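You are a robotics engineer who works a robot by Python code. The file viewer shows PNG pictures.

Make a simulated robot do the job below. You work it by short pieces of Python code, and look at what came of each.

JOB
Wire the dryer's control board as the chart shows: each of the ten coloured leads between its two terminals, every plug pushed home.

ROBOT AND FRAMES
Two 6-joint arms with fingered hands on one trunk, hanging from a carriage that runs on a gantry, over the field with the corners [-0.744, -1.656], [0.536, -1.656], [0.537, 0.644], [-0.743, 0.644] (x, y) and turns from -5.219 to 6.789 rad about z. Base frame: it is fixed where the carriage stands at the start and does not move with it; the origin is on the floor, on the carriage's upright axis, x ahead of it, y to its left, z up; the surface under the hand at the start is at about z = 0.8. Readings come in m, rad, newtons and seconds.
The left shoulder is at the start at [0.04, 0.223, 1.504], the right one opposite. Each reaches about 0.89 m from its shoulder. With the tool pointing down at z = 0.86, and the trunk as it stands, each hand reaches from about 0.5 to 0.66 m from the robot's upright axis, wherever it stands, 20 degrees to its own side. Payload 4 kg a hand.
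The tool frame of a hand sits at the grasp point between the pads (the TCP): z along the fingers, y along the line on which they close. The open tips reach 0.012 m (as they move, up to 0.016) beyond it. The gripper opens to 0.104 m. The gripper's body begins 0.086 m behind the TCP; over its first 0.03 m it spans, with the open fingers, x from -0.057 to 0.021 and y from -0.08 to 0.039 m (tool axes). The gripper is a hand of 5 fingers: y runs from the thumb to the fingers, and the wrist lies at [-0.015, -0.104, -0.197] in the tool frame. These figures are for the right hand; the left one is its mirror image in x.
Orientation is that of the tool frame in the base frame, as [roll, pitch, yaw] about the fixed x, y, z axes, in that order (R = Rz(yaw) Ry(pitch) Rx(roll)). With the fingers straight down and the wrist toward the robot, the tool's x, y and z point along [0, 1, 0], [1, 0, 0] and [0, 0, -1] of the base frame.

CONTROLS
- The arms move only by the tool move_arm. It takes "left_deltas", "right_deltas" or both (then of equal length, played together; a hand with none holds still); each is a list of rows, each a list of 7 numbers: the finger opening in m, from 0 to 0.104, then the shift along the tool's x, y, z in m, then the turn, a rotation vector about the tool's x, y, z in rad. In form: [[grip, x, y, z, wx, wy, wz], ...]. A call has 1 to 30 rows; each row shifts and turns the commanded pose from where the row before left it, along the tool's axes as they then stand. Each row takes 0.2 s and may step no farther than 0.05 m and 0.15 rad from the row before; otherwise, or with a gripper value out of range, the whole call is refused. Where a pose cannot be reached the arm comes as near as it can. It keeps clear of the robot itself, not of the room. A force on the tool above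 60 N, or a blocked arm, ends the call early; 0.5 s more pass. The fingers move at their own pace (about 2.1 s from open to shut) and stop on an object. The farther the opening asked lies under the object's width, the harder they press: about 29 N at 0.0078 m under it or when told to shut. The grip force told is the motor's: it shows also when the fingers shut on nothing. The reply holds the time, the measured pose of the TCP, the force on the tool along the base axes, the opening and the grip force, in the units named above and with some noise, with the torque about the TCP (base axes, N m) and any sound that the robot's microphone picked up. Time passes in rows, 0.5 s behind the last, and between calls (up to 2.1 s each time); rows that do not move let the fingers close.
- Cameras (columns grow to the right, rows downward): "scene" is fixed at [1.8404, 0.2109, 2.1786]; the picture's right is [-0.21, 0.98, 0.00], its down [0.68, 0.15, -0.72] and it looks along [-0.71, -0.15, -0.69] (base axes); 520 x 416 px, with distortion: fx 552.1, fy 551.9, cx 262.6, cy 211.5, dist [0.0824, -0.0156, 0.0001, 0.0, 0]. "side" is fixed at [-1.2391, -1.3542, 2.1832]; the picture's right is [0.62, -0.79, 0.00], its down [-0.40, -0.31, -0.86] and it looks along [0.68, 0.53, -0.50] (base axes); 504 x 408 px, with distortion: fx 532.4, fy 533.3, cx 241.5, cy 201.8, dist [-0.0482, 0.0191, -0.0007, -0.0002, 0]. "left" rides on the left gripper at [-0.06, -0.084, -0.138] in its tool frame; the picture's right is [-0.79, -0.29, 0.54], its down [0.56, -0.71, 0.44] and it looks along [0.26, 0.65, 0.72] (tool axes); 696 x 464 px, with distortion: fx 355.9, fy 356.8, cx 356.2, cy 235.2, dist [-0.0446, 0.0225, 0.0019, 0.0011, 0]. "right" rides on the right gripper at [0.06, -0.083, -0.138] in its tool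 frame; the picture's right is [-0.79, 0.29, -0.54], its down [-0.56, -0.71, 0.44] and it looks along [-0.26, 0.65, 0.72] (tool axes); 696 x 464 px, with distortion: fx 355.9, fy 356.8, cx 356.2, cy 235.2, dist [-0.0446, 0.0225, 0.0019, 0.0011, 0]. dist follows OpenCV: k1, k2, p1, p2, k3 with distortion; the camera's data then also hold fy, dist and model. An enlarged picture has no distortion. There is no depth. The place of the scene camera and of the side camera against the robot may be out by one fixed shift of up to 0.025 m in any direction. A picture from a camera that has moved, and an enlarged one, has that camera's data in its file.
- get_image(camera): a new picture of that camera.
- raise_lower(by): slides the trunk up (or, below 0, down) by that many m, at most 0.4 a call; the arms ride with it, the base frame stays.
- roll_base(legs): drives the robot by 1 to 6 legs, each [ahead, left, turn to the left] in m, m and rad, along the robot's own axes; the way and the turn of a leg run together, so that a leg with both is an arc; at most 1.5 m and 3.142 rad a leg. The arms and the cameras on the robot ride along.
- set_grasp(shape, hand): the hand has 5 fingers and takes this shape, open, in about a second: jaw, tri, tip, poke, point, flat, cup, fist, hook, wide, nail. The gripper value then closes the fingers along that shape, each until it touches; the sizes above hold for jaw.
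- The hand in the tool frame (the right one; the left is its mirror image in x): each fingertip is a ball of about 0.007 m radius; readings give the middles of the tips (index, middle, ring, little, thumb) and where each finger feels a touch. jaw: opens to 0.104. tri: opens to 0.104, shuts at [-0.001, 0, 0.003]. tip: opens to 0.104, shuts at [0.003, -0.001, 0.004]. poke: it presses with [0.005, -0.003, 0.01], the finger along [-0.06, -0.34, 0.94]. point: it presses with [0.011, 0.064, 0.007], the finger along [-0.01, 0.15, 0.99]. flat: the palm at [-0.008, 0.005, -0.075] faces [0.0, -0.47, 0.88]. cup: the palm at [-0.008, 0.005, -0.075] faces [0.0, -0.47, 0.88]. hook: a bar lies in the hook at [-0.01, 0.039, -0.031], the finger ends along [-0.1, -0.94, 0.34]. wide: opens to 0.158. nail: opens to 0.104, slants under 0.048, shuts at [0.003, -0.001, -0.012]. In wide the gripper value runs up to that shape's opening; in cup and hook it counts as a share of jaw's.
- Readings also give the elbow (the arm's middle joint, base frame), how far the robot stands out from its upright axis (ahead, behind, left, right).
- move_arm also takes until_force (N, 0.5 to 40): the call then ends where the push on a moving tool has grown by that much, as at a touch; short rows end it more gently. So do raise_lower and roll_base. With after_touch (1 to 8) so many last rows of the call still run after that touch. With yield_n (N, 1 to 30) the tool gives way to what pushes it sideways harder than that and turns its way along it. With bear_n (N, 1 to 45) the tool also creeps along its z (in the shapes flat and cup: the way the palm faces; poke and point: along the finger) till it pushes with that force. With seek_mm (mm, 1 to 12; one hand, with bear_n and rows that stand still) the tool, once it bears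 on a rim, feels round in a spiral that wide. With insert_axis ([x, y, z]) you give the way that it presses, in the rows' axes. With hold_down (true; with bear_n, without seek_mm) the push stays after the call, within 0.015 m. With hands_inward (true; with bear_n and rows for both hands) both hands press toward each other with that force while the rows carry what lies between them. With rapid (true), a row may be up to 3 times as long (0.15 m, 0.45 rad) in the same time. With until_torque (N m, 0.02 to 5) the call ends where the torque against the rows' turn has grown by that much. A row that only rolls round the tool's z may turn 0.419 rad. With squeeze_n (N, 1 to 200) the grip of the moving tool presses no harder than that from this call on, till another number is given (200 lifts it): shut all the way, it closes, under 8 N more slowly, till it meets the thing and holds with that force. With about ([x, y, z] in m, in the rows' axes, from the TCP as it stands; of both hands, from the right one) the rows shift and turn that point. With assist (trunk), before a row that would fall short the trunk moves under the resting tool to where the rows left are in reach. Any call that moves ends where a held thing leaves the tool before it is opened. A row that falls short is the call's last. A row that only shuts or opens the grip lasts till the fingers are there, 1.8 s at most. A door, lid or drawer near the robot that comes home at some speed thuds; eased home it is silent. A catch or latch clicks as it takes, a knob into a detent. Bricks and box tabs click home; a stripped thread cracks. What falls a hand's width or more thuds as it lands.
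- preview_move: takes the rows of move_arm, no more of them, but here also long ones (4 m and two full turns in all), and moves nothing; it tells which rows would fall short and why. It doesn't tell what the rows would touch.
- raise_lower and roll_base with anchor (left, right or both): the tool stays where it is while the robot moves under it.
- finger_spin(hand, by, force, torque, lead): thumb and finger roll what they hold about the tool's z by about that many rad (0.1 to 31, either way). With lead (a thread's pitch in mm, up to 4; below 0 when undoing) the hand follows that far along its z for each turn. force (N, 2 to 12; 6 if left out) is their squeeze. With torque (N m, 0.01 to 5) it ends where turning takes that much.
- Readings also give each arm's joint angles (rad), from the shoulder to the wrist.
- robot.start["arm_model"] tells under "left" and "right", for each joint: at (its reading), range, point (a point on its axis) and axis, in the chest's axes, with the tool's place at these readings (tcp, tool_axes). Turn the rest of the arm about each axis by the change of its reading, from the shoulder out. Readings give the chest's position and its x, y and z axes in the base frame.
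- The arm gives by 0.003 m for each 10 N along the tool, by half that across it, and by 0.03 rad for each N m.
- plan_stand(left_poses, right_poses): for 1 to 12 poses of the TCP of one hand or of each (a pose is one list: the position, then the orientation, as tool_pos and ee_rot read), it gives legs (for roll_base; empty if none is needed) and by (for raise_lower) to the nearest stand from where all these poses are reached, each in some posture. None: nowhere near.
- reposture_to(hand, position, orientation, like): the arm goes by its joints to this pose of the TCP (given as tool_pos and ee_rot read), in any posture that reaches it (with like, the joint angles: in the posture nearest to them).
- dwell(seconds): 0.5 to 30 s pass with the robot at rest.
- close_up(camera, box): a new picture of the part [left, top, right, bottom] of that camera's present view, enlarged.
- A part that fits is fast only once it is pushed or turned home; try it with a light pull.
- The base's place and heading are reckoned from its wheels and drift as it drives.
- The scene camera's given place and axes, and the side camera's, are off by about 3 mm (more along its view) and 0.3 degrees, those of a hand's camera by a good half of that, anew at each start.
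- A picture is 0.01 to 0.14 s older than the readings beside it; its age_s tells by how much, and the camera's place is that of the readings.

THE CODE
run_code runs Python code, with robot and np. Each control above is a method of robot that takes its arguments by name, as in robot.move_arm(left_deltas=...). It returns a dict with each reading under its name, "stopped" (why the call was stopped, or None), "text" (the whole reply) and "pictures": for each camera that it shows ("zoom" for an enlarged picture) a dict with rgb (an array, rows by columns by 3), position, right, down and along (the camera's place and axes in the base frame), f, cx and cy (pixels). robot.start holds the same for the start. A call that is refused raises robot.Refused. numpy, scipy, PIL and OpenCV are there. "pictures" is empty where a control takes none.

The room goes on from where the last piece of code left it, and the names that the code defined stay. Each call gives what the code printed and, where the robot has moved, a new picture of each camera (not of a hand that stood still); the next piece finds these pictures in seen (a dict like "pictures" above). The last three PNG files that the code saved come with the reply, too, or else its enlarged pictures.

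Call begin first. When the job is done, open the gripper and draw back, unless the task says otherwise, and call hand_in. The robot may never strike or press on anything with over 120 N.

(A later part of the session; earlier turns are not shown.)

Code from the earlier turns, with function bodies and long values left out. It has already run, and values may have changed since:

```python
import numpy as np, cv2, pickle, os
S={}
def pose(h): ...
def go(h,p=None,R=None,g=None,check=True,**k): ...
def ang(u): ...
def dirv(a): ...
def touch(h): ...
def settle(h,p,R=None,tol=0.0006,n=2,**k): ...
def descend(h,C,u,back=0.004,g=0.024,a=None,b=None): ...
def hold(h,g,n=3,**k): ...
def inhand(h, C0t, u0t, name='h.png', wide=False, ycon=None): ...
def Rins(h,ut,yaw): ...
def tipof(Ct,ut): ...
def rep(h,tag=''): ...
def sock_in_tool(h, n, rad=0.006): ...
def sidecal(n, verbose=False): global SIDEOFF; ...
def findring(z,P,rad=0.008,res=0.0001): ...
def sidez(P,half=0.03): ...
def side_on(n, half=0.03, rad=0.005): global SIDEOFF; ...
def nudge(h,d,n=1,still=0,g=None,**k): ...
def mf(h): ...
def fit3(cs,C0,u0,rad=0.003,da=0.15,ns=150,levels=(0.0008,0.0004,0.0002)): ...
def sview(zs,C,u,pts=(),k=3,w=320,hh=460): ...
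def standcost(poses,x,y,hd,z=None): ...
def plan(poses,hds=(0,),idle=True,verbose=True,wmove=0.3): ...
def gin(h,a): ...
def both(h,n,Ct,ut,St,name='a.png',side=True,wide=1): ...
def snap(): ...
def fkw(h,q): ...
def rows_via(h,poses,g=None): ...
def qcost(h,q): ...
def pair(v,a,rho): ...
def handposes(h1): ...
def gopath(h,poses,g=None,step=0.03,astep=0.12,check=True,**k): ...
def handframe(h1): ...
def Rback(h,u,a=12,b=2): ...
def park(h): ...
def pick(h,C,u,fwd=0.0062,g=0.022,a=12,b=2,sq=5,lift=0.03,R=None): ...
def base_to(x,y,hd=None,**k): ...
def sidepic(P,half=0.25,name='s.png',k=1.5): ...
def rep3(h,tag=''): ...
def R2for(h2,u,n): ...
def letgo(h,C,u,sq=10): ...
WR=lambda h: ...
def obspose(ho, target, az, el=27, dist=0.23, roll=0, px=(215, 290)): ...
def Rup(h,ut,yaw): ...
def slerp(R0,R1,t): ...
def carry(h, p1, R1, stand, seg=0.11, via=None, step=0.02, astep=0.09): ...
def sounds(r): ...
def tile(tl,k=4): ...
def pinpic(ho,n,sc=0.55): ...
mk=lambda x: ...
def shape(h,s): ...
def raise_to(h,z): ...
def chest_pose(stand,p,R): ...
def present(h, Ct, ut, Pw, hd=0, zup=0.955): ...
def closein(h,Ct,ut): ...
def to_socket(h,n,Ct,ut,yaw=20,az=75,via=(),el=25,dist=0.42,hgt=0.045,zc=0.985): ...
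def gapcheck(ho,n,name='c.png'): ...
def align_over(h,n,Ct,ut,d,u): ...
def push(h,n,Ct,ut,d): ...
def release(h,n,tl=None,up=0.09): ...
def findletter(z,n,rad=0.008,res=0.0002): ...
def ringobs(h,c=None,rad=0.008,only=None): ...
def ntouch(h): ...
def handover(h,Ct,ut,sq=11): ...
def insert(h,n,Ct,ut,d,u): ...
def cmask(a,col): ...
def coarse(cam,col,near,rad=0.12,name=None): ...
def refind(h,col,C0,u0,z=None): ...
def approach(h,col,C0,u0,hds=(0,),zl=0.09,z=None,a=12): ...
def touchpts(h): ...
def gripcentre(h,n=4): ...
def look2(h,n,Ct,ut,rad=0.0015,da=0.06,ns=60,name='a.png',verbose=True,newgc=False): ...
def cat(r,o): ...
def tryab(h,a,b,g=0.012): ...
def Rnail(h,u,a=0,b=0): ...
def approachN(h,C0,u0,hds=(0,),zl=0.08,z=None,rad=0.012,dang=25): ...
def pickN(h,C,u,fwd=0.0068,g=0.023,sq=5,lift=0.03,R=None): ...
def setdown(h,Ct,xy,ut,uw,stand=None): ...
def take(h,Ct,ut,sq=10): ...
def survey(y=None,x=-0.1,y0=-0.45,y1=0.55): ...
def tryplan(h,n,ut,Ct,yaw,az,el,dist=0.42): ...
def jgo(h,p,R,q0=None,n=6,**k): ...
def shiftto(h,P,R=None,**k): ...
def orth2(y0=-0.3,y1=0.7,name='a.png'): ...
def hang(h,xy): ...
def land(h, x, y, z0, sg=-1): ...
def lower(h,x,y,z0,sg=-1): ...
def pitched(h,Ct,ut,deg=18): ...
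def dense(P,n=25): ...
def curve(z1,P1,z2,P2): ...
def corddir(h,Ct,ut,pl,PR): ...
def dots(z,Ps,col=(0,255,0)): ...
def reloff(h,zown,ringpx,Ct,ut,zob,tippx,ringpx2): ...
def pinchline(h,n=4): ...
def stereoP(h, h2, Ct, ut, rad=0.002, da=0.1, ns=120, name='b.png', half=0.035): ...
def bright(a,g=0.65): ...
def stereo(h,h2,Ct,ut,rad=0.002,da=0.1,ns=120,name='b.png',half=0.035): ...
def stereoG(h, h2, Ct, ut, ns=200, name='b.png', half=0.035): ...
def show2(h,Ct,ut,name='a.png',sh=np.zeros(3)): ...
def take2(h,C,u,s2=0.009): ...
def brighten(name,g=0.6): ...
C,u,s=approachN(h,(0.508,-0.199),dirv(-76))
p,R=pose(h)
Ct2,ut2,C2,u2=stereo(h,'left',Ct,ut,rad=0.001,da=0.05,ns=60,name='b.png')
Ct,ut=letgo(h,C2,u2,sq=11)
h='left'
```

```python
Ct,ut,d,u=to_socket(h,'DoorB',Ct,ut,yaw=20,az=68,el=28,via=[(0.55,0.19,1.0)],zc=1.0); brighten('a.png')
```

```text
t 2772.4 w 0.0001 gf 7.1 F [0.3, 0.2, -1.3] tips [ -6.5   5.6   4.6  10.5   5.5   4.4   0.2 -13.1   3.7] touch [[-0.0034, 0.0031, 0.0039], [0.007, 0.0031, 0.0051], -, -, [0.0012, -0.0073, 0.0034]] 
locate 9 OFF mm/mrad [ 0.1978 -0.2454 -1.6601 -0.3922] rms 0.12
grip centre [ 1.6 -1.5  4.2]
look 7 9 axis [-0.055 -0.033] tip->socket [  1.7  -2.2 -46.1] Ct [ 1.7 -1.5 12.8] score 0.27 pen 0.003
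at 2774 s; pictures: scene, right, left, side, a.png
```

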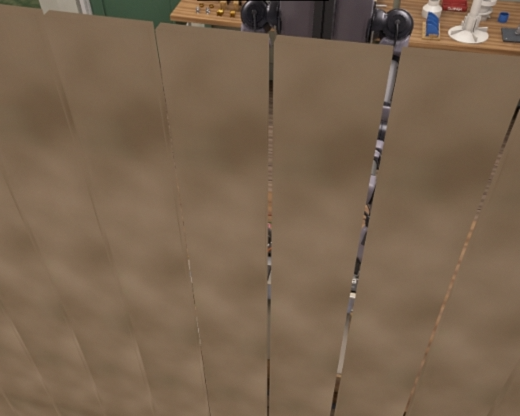

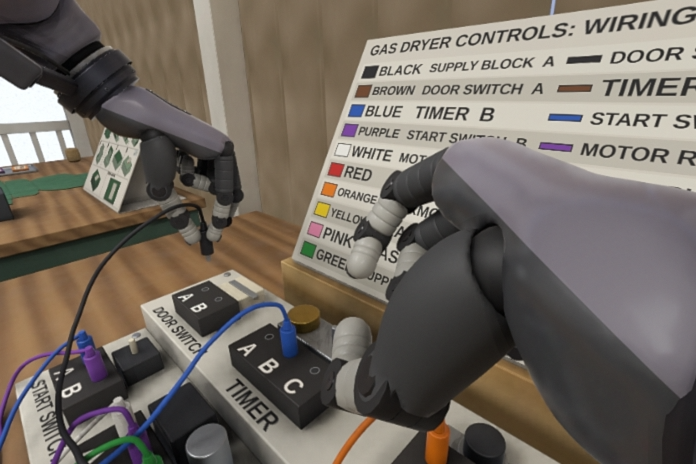

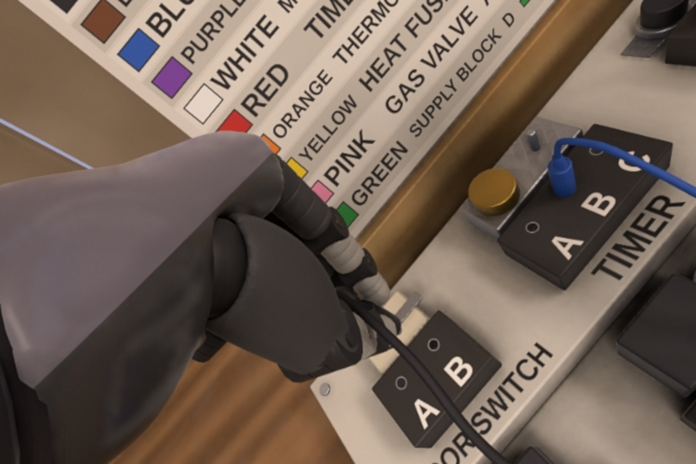

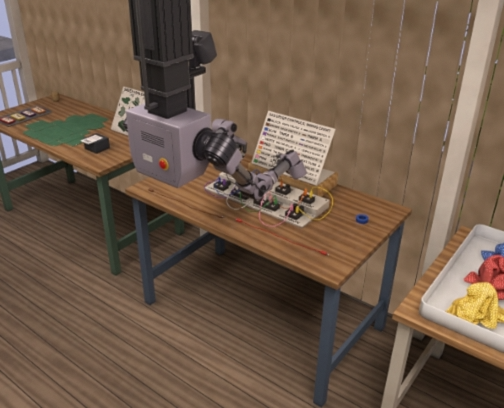

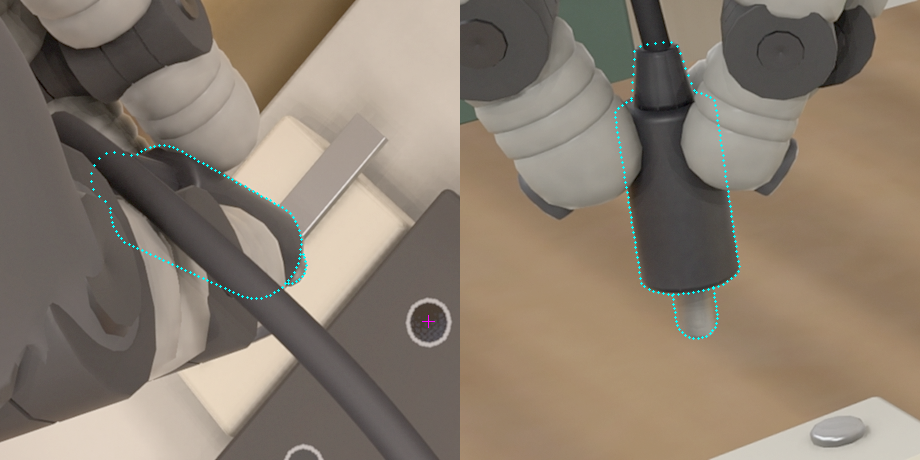

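```python
Ct,ut,d,u=align_over(h,'DoorB',Ct,ut,d,u); brighten('a.png',0.55); print(S[h+'_wrist_force'])
```

```text
look 8 9 axis [0.012 0.018] tip->socket [ -0.8   1.3 -18.5] Ct [ 1.5 -1.6 13.1] score 0.30 pen 0.001
look 9 9 axis [0.004 0.001] tip->socket [ 0.6 -1.3 -7.6] Ct [ 1.6 -1.6 13. ] score 0.27 pen 0.001
look 8 9 axis [-0.002 -0.014] tip->socket [ 0.2  1.  -5.7] Ct [ 1.5 -1.7 12.8] score 0.26 pen 0.001
look 8 9 axis [-0.002  0.   ] tip->socket [ 0.2 -0.2 -4.8] Ct [ 1.3 -1.7 12.9] score 0.25 pen 0.001
[-0.6, -0.4, 0.5]
at 2778 s; pictures: scene, left, side, a.png
```

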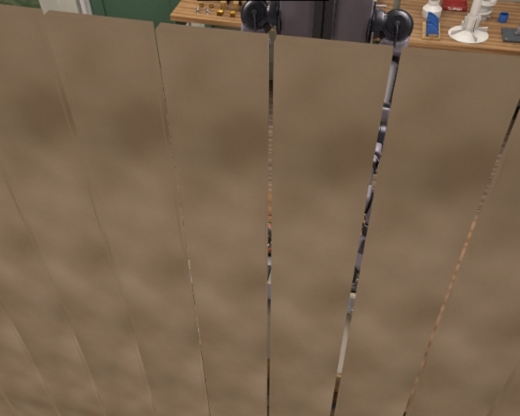

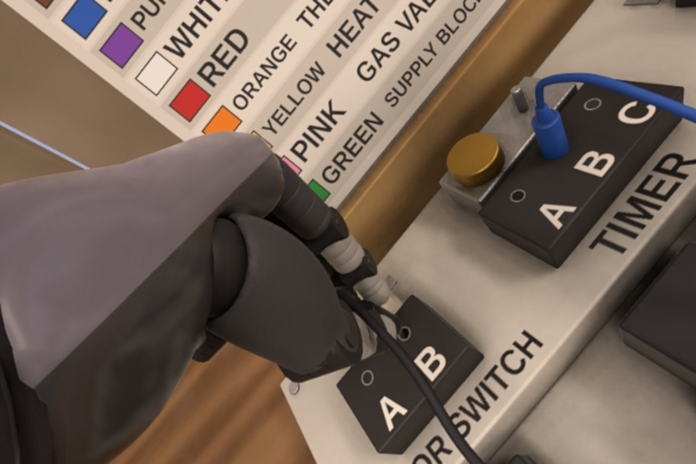

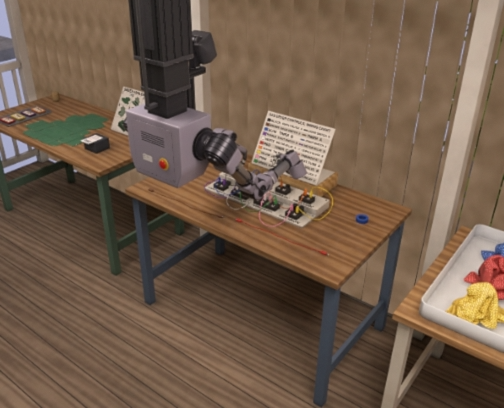

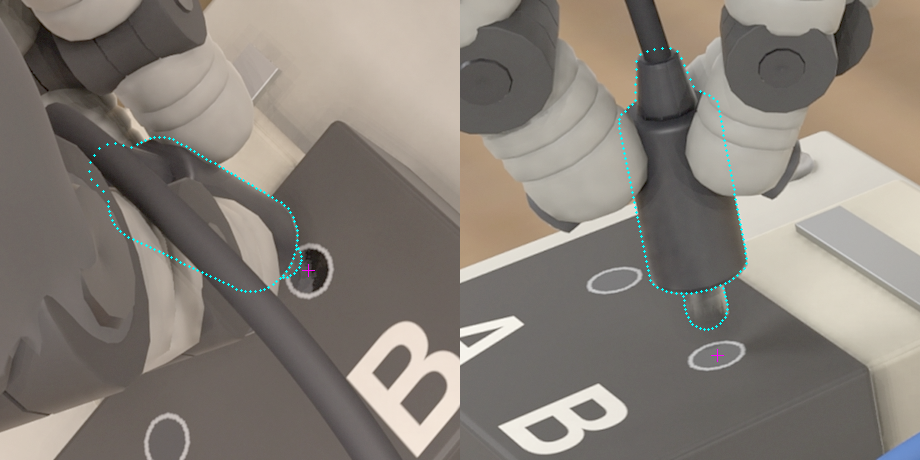

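```python
Ct,ut,tl=push(h,'DoorB',Ct,ut,d); release(h,'DoorB',tl); brighten('b.png',0.55)
survey(0.05,-0.02,y0=-0.55,y1=0.45)
```

```text
look 7 8 axis [-0.029 -0.022] tip->socket [0.2 0.4 2.5] Ct [ 1.4 -2.  12.8] score 0.23 pen 0.002
   F [-0.81 -0.49  3.86]
look 7 7 axis [-0.013 -0.024] tip->socket [0.1 0.1 4.4] Ct [ 1.2 -2.  12.3] score 0.23 pen 0.000
   F [-1.19 -0.63  8.07]
Fz 1.9 2.9 3.9 3.9 5.0 6.2 7.3 7.3 8.1 9.9 10.6 11.6 8.9 SNAP F [-1.76 -0.63  8.89]
seated at [-2.35 -0.11 10.74]
eased [-0.16 -0.89  4.02]
gap -0.5 mm, lean -0.4 deg, score 0.31, rings 8
at 2812 s; pictures: scene, right, left, side, b.png, a.png
```

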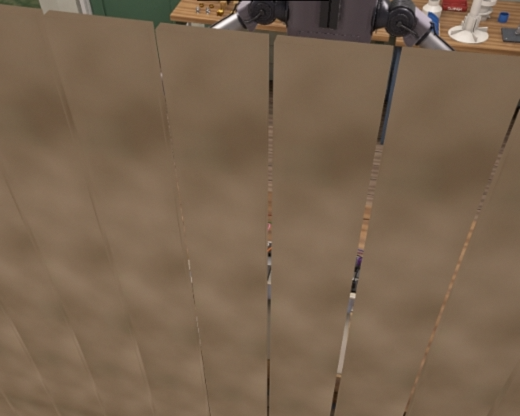

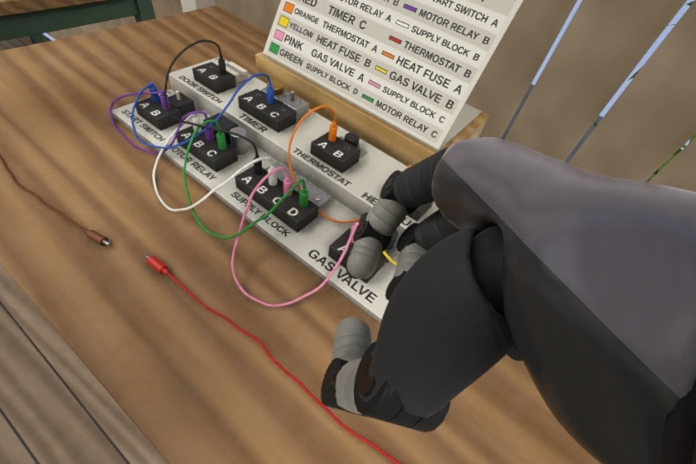

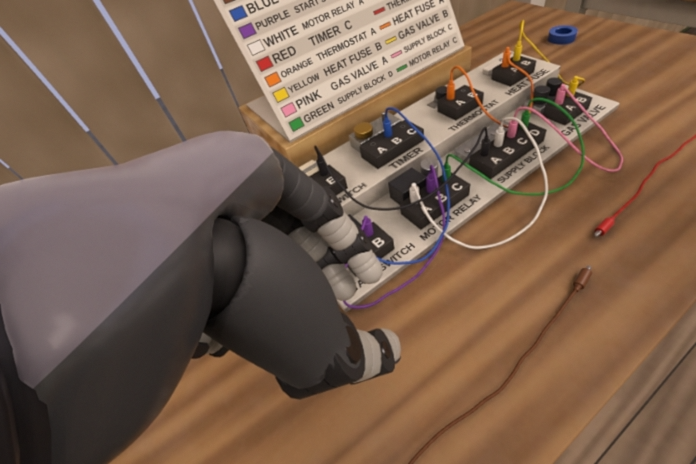

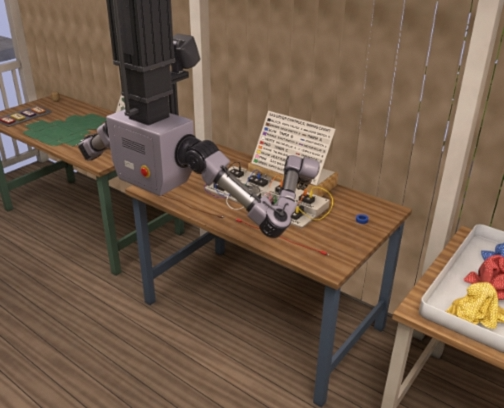

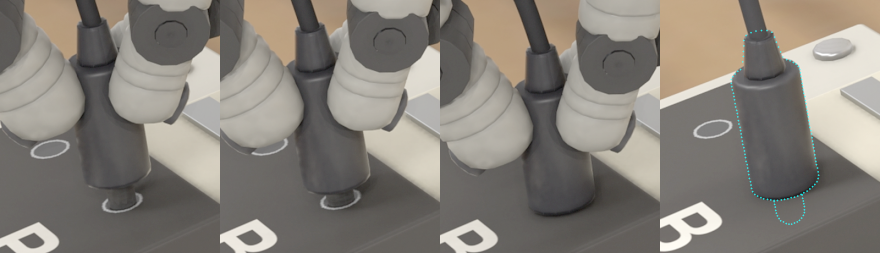

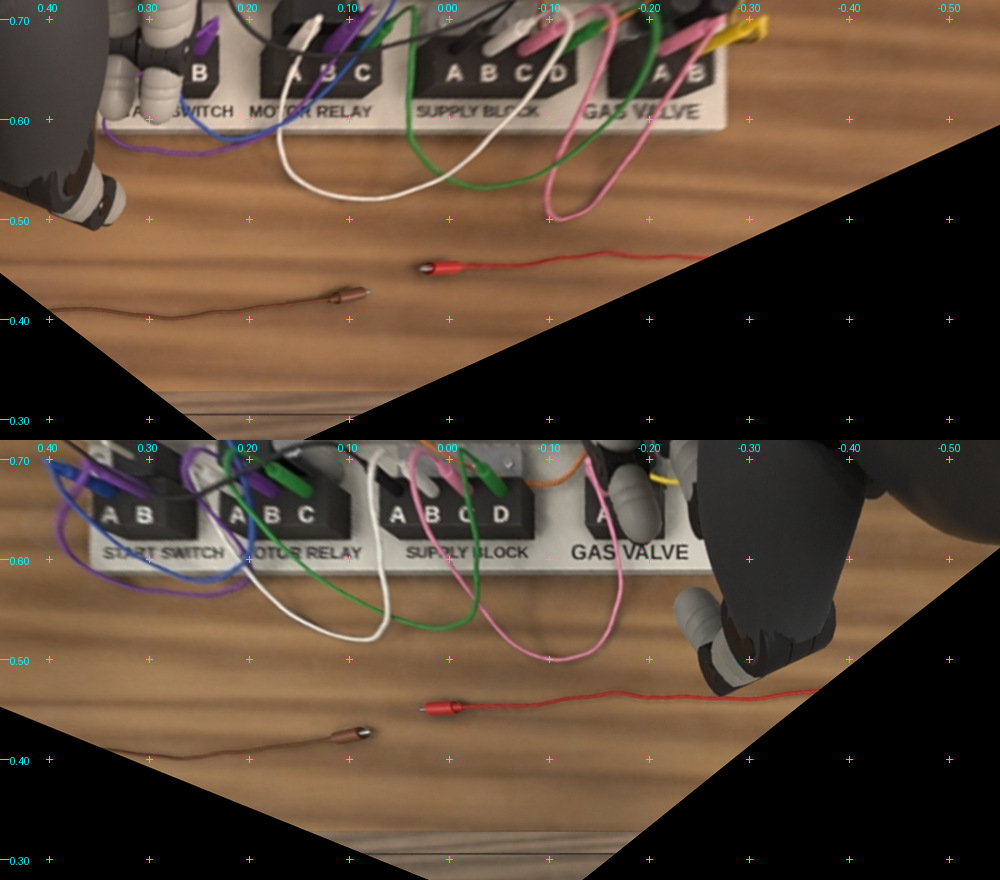

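```python
h='right'
C,u,s=approachN(h,(0.473,-0.458),dirv(-86))
assert s>0.42
Ct,ut=pickN(h,C,u,fwd=0.006)
p,R=pose(h); go(h,[p[0]+0.01,p[1]+0.05,0.94],R,step=0.012)
Ct,ut=present(h,Ct,ut,(0.51,-0.35))
```

```text
stand [-0.06 -0.06  0.  ]
plug [ 0.4725 -0.4535  0.806 ] ang -87.7 score 0.50
down: off [-1.1  0.7  2.1] touch [[0.0103, 0.0133, -0.0054], -, -, -, [0.0041, -0.0147, -0.0047]] stop True
shut t 2828.5 w 0.0089 gf 5.3 F [-0.3, 0.6, 2.1] tips [  6.8   8.8 -11.5   0.7 -13.8 -14.5] touch [[0.0059, 0.0044, -0.0094], -, -, -, [0.002, -0.0087, -0.0123]] 
Ct [  8.3  -2.2 -11.2]
lift t 2829.9 w 0.0084 gf 4.7 F [-0.1, -0.6, -0.2] tips [  6.8   8.8 -11.5   0.7 -13.8 -14.5] touch [[0.005, 0.0036, -0.0109], -, -, -, [0.002, -0.0078, -0.0124]] 
presented t 2845.0 w 0.0077 gf 5.3 F [0.0, 0.1, -0.7] tips [  6.8   8.8 -11.5  -0.3 -14.3 -13. ] touch [[0.0044, 0.0041, -0.0109], -, -, -, [0.0016, -0.0083, -0.0123]] 
stereoP Ct [  8.4  -3.8 -11.6] ut [-0.952  0.294 -0.088] cam2 shift -1.1 score 0.45
at 2851 s; pictures: scene, right, left, side, f.png, a.png
```

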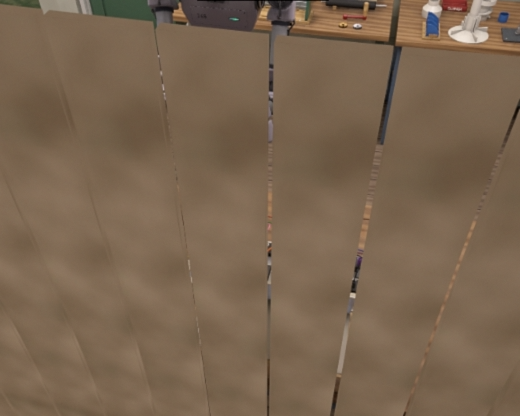

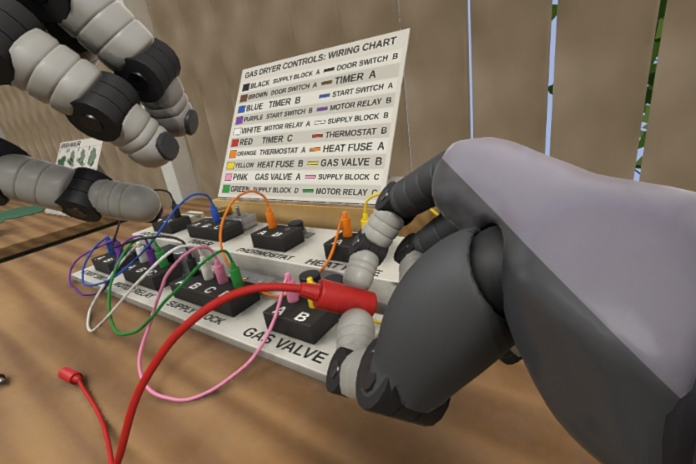

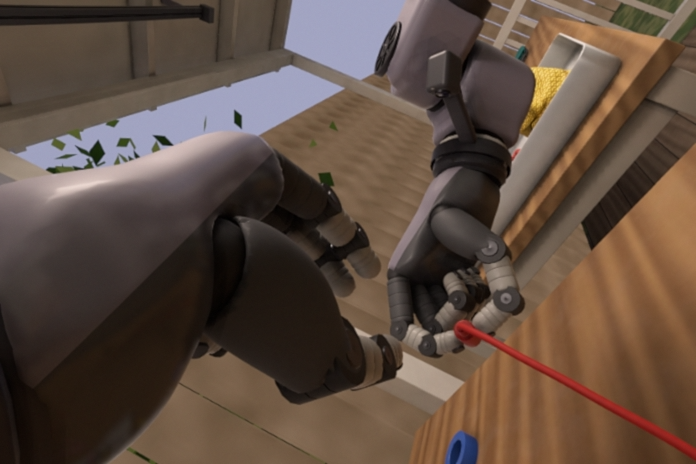

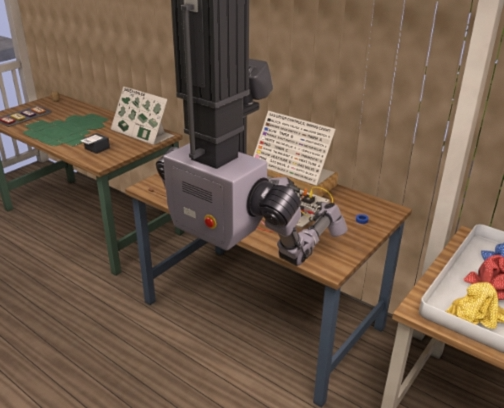

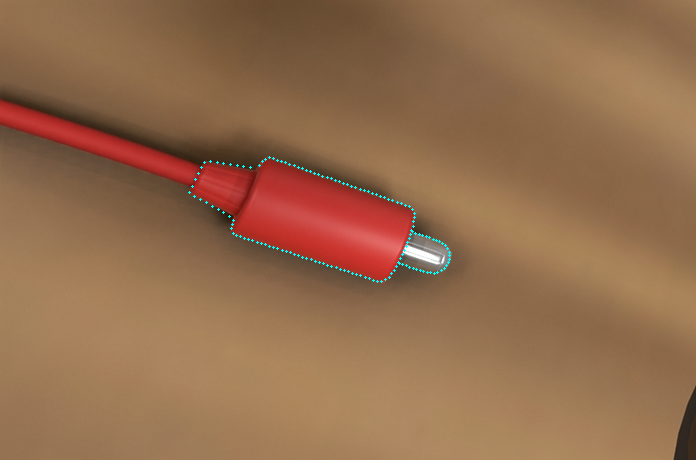

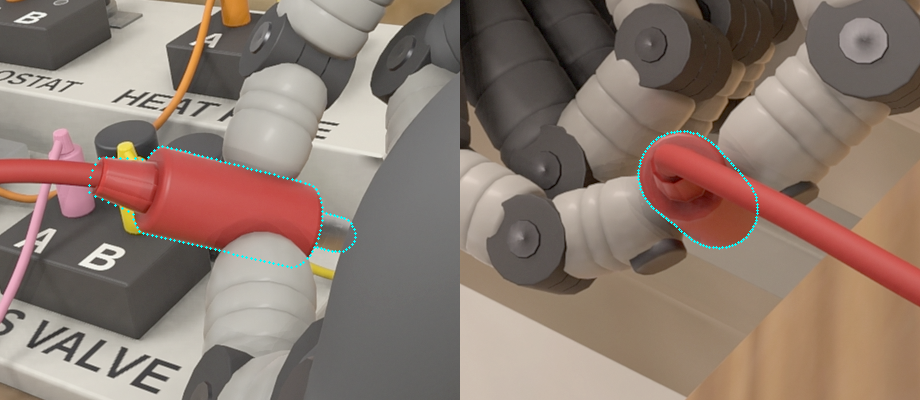

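```python
import os,glob
print(os.getcwd())
for f in sorted(glob.glob('lib*.py')):
    print(f, os.path.getsize(f), os.path.getmtime(f))
```

```text
/workdir/runs/start0
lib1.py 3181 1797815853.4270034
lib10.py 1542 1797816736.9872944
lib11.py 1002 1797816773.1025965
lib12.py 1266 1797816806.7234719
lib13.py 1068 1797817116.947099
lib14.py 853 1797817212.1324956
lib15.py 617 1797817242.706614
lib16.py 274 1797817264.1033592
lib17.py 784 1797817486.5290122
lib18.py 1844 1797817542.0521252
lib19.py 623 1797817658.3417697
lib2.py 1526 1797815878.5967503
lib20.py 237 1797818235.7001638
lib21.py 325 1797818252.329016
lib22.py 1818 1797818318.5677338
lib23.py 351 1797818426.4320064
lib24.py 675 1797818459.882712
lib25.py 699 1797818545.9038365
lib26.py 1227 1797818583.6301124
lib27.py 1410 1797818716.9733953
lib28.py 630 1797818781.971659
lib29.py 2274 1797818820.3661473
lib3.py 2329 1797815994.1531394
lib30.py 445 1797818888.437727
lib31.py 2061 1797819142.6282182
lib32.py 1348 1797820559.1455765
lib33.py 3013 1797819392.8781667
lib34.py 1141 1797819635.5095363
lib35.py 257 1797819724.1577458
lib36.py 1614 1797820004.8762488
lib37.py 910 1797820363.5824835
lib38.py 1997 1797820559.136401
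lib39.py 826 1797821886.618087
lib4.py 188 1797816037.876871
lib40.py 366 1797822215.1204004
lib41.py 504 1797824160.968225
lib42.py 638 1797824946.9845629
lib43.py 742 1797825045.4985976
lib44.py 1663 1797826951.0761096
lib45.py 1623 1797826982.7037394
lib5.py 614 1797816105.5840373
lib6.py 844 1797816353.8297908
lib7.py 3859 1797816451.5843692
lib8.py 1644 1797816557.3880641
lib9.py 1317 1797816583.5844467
at 2851 s; pictures: none, as the robot has not moved
```

```python
txt=''
for i in range(1,23):
    txt+=f'#--- lib{i}\n'+open(f'lib{i}.py').read()+'\n'
open('all_a.txt','w').write(txt)
txt2=''
for i in range(23,46):
    txt2+=f'#--- lib{i}\n'+open(f'lib{i}.py').read()+'\n'
open('all_b.txt','w').write(txt2)
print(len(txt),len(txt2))
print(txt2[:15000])
```

```text
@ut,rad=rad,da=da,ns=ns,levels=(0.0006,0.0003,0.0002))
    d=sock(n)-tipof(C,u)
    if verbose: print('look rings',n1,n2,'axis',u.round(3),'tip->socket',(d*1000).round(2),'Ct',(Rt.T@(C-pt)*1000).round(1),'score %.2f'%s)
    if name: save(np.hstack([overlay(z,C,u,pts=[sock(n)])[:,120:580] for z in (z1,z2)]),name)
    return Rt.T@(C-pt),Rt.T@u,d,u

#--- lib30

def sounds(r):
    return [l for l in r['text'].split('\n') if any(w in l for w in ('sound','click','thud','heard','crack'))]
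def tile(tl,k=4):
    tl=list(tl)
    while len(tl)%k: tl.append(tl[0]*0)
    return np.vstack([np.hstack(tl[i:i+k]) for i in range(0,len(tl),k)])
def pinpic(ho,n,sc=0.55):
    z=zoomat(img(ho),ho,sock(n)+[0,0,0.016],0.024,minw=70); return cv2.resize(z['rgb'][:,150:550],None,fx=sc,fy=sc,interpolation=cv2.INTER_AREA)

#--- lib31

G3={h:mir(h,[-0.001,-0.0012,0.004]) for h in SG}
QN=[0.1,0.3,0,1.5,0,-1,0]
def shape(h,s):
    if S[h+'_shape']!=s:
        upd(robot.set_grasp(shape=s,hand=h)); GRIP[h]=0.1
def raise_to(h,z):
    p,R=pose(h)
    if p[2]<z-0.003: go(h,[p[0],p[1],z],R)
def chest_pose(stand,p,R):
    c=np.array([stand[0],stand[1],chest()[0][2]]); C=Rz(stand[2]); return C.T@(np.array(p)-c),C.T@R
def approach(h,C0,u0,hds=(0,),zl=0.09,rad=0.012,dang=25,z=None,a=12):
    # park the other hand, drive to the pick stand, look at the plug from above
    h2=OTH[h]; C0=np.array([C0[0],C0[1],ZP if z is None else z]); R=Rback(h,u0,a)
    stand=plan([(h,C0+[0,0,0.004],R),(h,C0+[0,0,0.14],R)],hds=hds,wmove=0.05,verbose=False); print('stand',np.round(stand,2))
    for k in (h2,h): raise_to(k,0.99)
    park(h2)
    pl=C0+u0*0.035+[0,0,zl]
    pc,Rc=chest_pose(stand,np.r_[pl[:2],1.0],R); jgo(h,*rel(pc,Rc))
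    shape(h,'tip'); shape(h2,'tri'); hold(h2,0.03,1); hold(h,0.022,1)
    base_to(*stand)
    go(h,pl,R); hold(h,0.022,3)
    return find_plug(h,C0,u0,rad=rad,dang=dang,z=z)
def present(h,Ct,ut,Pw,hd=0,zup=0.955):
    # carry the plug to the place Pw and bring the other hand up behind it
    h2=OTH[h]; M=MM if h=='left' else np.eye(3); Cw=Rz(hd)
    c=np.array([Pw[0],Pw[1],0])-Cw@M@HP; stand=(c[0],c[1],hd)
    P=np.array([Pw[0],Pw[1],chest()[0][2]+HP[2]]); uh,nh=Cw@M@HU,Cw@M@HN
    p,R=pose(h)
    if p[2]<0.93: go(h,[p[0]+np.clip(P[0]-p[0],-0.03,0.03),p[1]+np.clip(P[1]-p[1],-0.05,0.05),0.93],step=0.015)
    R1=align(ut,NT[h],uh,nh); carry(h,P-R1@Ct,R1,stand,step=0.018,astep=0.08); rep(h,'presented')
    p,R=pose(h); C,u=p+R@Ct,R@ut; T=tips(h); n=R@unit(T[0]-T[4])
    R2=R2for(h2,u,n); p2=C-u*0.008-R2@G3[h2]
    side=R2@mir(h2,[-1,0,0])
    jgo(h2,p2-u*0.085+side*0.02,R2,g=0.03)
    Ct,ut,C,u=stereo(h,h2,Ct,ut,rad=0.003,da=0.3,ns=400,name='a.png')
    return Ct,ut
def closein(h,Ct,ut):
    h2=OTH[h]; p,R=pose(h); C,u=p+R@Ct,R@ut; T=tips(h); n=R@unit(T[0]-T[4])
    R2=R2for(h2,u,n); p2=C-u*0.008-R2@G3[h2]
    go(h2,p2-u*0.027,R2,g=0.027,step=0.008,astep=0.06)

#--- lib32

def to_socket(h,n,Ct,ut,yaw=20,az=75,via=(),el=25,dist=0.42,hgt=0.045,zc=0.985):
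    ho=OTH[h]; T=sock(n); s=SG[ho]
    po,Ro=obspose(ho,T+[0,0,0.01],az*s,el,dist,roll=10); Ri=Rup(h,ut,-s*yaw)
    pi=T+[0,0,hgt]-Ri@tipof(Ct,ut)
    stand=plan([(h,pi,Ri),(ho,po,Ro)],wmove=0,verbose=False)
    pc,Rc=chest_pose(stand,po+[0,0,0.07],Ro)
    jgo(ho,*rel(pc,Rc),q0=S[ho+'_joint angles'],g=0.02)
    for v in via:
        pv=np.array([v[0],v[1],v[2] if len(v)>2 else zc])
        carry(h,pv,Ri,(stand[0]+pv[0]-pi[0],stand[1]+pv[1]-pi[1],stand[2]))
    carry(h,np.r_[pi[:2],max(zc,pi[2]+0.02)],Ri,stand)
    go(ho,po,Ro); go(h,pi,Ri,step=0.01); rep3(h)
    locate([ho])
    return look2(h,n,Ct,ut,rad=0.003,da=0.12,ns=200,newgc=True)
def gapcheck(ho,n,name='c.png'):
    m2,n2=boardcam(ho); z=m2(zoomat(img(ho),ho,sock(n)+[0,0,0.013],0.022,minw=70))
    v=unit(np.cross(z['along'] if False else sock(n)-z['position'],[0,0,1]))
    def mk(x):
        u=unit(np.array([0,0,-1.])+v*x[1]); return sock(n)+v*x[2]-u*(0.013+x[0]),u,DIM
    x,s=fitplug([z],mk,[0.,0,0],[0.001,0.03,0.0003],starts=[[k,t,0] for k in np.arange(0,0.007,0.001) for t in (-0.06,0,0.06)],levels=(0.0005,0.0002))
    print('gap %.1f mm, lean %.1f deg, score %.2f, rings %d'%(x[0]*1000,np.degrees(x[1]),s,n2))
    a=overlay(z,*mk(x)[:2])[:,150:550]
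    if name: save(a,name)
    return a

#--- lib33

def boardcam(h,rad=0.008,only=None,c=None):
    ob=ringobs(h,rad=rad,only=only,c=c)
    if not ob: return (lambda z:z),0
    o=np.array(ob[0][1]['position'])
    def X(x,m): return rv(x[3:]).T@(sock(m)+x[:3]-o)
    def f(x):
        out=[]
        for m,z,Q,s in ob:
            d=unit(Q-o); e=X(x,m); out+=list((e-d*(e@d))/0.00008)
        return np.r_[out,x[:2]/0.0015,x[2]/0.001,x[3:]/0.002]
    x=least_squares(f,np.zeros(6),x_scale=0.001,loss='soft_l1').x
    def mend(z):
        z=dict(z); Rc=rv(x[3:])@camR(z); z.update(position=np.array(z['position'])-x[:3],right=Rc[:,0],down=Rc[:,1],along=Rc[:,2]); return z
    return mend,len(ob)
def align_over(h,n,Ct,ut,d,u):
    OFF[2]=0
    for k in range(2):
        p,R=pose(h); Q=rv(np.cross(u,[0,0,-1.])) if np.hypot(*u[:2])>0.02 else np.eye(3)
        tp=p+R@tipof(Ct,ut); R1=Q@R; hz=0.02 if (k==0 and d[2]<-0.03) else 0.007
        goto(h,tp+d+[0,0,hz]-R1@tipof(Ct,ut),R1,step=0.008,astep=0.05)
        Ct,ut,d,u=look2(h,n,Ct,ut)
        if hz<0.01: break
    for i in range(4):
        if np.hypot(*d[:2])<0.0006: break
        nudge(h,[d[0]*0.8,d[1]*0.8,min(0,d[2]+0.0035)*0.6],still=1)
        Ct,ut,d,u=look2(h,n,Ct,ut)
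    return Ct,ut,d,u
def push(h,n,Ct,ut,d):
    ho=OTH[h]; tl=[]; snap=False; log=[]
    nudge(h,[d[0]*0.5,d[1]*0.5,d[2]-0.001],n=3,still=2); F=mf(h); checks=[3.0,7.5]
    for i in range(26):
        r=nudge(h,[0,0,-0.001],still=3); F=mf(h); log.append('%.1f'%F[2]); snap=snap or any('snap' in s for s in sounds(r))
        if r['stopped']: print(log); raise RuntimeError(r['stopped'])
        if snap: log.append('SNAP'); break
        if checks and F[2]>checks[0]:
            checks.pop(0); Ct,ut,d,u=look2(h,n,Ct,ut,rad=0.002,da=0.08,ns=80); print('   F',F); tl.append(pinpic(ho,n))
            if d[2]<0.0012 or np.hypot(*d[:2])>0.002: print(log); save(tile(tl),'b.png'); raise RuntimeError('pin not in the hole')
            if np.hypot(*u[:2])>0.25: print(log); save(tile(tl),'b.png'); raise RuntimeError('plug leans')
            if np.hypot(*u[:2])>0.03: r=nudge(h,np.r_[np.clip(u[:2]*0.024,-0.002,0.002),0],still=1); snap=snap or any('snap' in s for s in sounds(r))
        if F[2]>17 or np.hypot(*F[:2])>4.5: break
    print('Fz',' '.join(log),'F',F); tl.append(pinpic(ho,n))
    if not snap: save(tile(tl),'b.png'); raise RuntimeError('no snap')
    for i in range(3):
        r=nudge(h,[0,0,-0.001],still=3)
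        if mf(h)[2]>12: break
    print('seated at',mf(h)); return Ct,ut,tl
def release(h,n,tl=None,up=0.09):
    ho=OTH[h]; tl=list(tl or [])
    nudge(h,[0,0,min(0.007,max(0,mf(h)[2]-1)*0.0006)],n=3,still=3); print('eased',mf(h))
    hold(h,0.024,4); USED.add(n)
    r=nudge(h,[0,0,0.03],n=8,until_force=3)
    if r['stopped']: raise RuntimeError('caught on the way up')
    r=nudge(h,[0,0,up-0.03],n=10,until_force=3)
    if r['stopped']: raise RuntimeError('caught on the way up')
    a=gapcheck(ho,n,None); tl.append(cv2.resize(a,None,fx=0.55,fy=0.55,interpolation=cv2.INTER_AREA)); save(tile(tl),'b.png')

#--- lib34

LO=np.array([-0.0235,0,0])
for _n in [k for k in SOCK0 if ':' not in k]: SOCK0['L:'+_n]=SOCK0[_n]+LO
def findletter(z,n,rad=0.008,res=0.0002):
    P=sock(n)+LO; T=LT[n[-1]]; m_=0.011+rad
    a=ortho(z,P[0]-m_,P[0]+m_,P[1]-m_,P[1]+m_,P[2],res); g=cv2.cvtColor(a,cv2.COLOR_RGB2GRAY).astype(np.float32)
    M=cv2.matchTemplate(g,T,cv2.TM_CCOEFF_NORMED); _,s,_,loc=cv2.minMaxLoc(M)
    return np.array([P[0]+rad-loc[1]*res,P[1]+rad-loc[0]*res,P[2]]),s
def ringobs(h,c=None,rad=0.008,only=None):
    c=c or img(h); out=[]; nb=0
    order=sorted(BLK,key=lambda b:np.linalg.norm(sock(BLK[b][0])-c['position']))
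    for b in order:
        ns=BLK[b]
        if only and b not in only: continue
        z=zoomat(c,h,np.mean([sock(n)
at 2851 s; pictures: none, as the robot has not moved
```

```python
Ct,ut=handover(h,Ct,ut); h='left'; print(Ct,ut)
```

```text
stereoP Ct [  8.3  -3.7 -11.3] ut [-0.949  0.305 -0.072] cam2 shift -0.8 score 0.38
pinch ahead 4.8, take behind 9.0 w 0.008
in [ 0.8  0.1 -0.8] None
shut t 2861.6 w 0.0032 gf 5.6 F [-0.2, 0.5, -0.3] tips [ -5.9   6.1   3.6   9.9   5.6   4.5   0.4 -14.5   2.5] touch [[-0.0023, 0.0019, 0.004], [0.0057, 0.003, 0.0042], -, -, [0.0014, -0.0091, 0.0031]] 
held t 2866.8 w 0.0021 gf 8.0 F [0.1, 0.4, 0.0] tips [ -5.9   6.1   3.6   9.9   5.6   4.5   0.4 -14.5   2.5] touch [[-0.0014, 0.0023, 0.0054], [0.0062, 0.0024, 0.0038], -, -, [0.0012, -0.0077, 0.0033]] 
stereoG G [ 2.5 -2.   4.1] Ct [ 1.4 -1.8 13.5] ut [-0.026  0.013  1.   ] cam2 shift 1.4 score 0.32
[ 0.0014 -0.0018  0.0135] [-0.0261  0.0129  0.9996]
at 2869 s; pictures: scene, right, left, side, a.png, b.png
```

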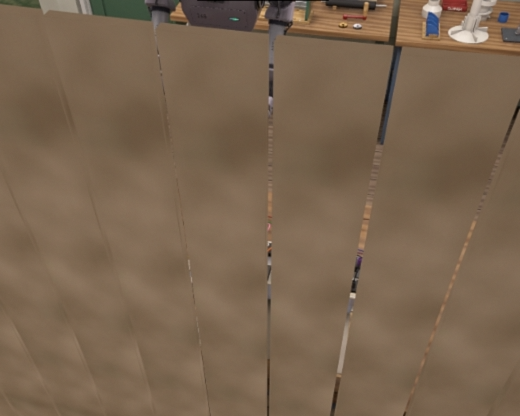

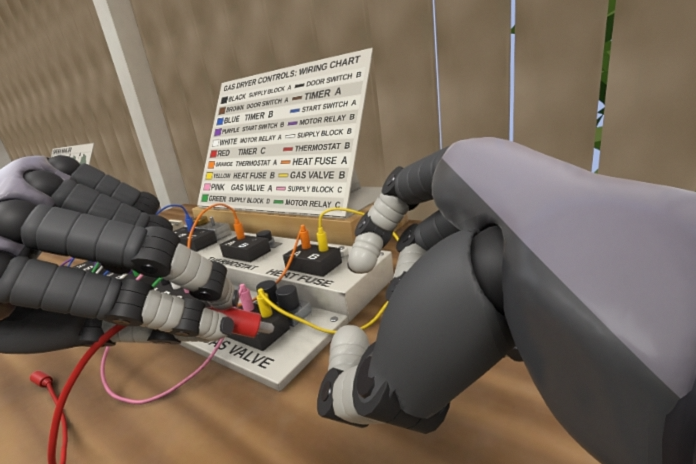

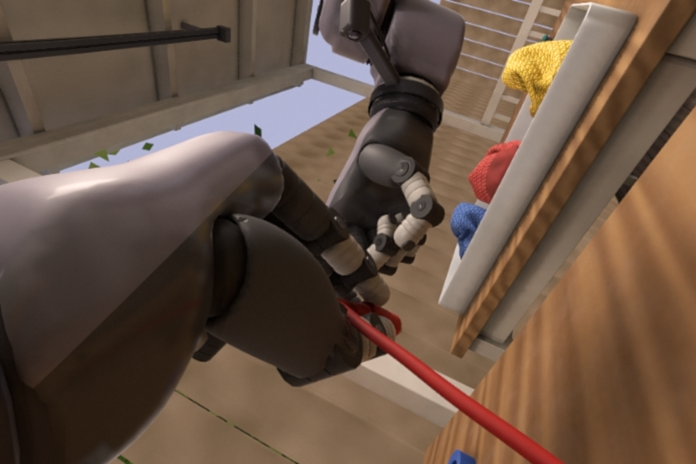

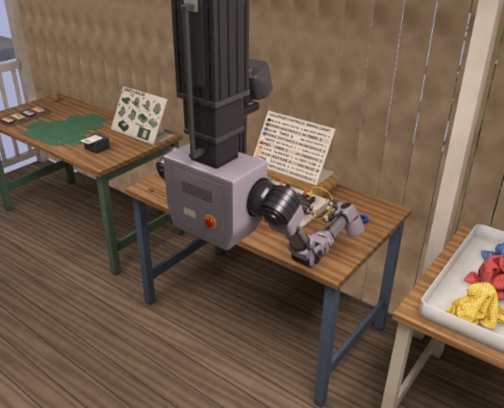

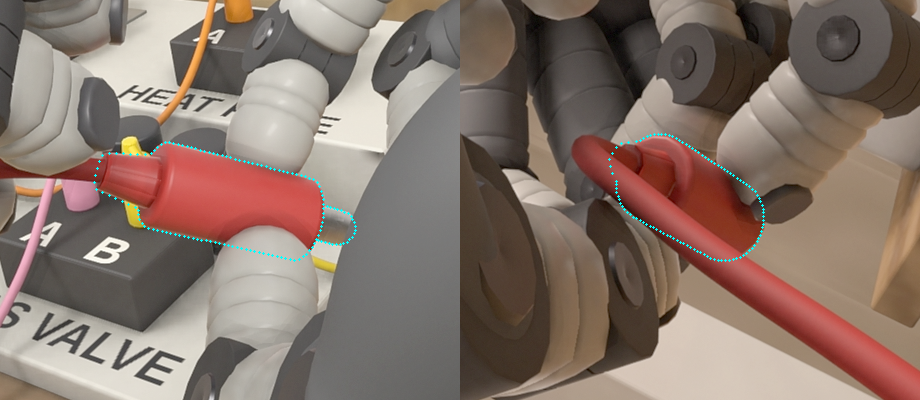

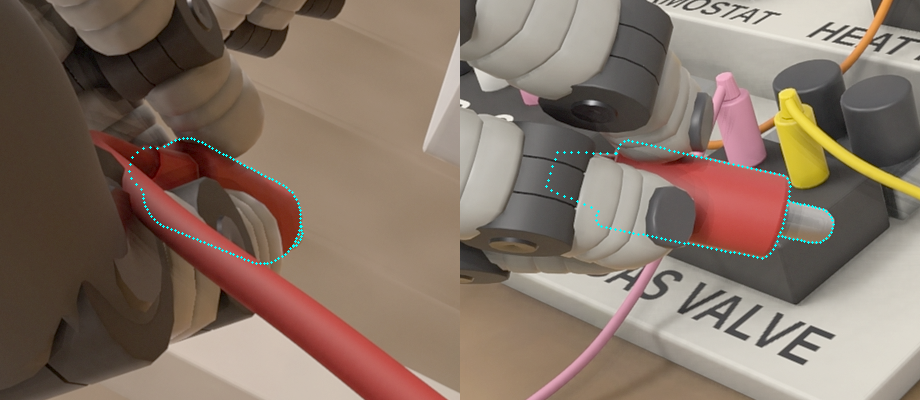

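```python
Ct,ut,d,u=to_socket(h,'ThermoB',Ct,ut,yaw=20,az=70,el=28,via=[(0.62,-0.20,1.0)],zc=1.0)
```

```text
t 2884.5 w 0.0016 gf 8.0 F [-0.2, 0.1, 0.3] tips [ -5.9   6.1   3.6   9.9   5.6   4.5   0.4 -14.5   2.5] touch [[-0.0031, 0.0015, 0.0044], [0.0068, 0.0027, 0.0039], -, -, [0.0007, -0.0075, 0.0031]] 
locate 9 OFF mm/mrad [ 0.5549  0.1103 -1.9975  0.0215] rms 0.13
grip centre [ 2.2 -1.6  3.8]
look 2 9 axis [-0.035 -0.053] tip->socket [  0.5   0.  -44.3] Ct [ 1.6 -1.6 13.6] score 0.32 pen 0.001
at 2887 s; pictures: scene, right, left, side, a.png
```

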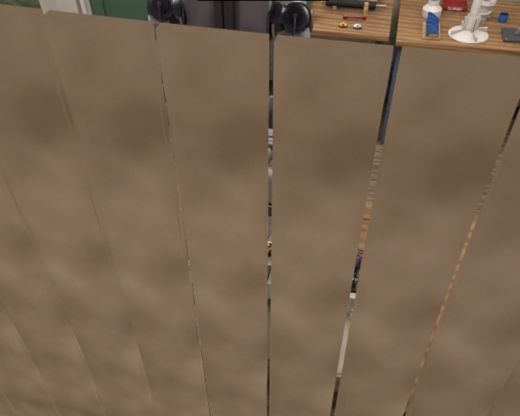

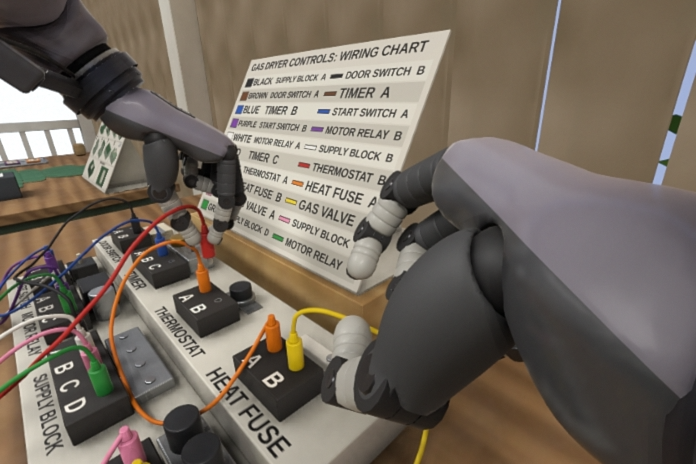

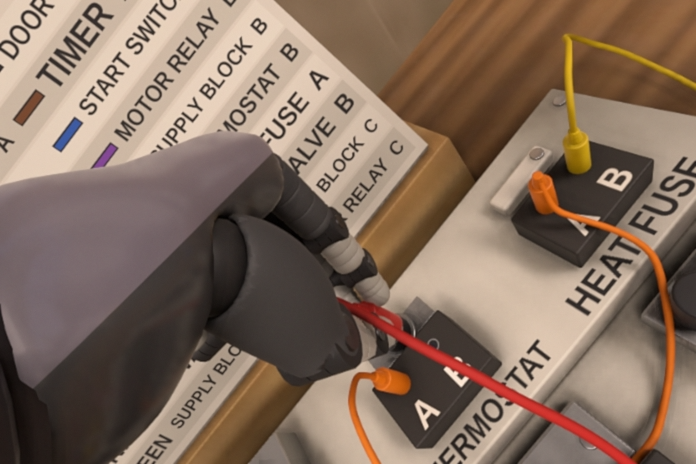

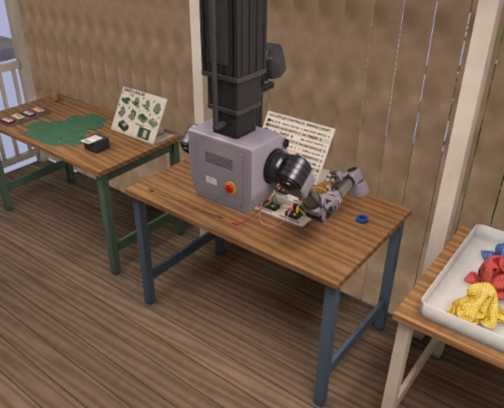

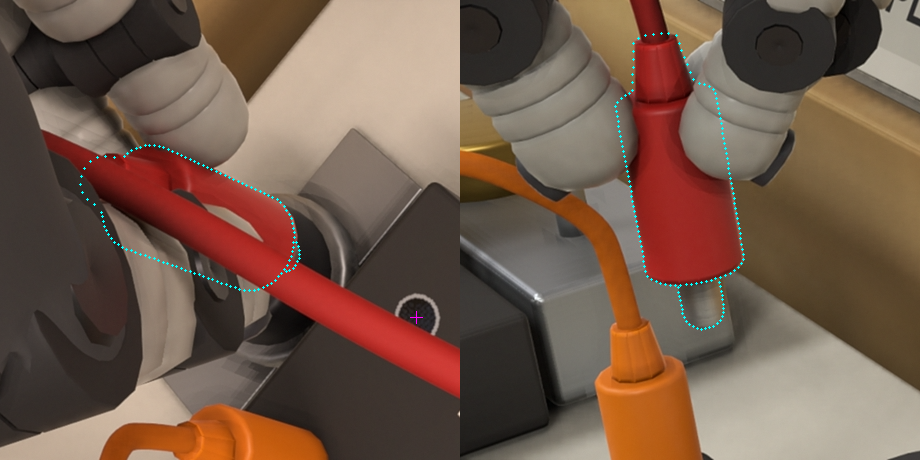

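```python
insert(h,'ThermoB',Ct,ut,d,u)
```

```text
look 2 8 axis [0.01  0.024] tip->socket [ -0.6   0.9 -19.7] Ct [ 1.2 -1.9 13.7] score 0.34 pen 0.002
look 2 8 axis [0.001 0.013] tip->socket [-0.7 -0.6 -8.4] Ct [ 1.  -2.  13.4] score 0.34 pen 0.004
look 2 8 axis [0.    0.012] tip->socket [ 0.4 -0.4 -5.1] Ct [ 1.  -1.9 13.7] score 0.35 pen 0.003
look 2 8 axis [-0.     0.012] tip->socket [ 0.2  0.5 -4.1] Ct [ 1.1 -1.9 13.8] score 0.35 pen 0.003
look 2 7 axis [-0.023 -0.01 ] tip->socket [0.4 0.3 2.3] Ct [ 1.3 -2.1 13. ] score 0.36 pen 0.001
   F [-0.34 -0.53  3.62]
look 2 7 axis [-0.031  0.005] tip->socket [0.1 0.1 4.2] Ct [ 1.3 -2.1 12.9] score 0.35 pen 0.001
   F [-0.65 -0.1   8.09]
Fz 1.6 2.0 2.9 3.6 4.5 5.1 5.6 6.4 8.1 9.0 9.3 10.2 11.7 9.4 SNAP F [-1.46  0.03  9.38]
seated at [-3.04 -0.02 12.39]
eased [1.99 0.41 1.7 ]
gap -0.6 mm, lean -0.7 deg, score 0.48, rings 8
at 2914 s; pictures: scene, left, side, a.png, b.png
```

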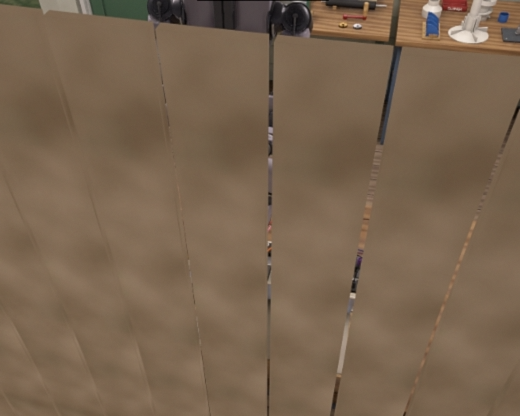

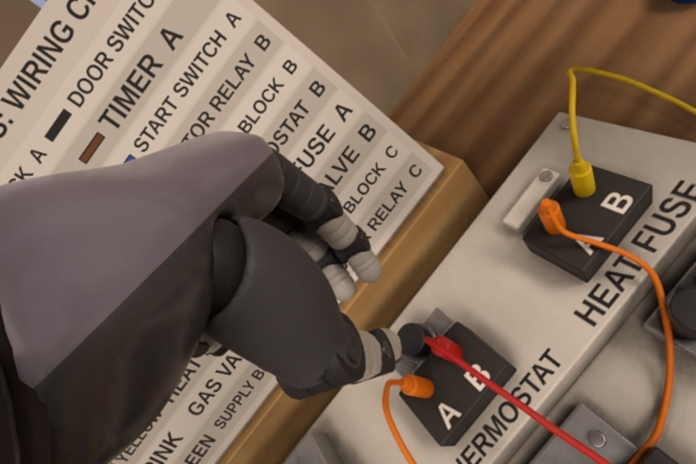

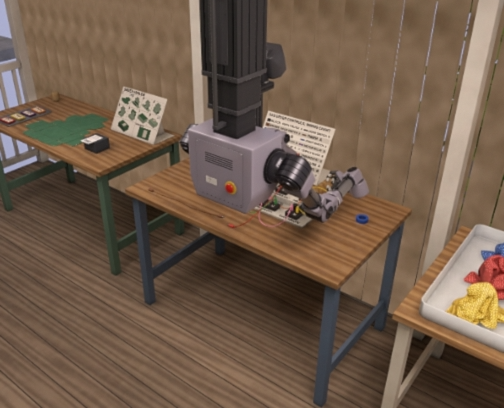

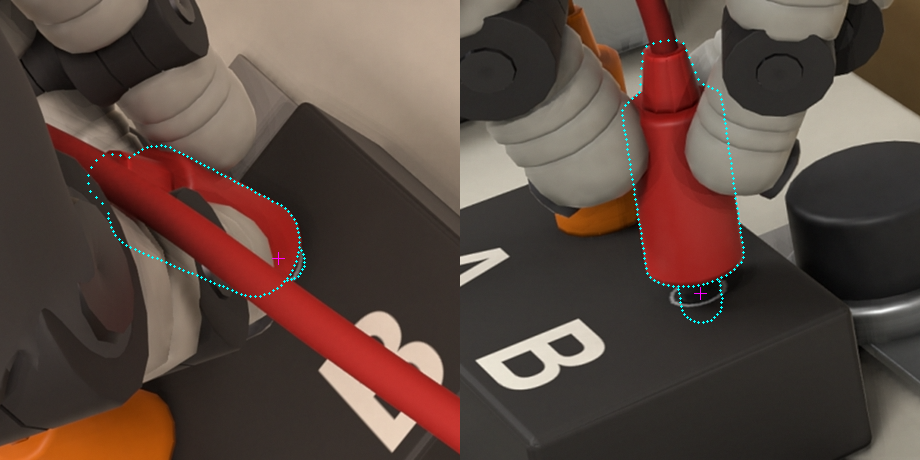

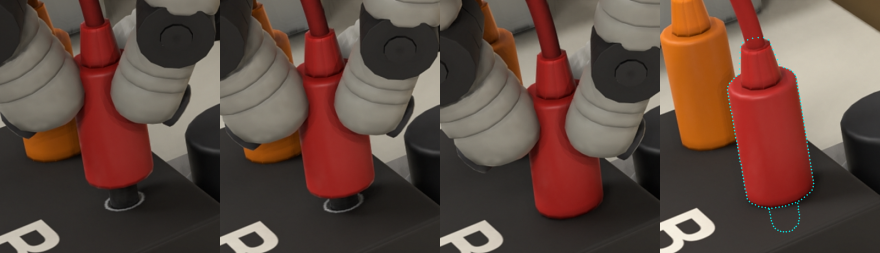

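```python
survey(0.1,-0.1,y0=-0.3,y1=0.7)
```

```text
at 2926 s; pictures: scene, right, left, side, a.png
```

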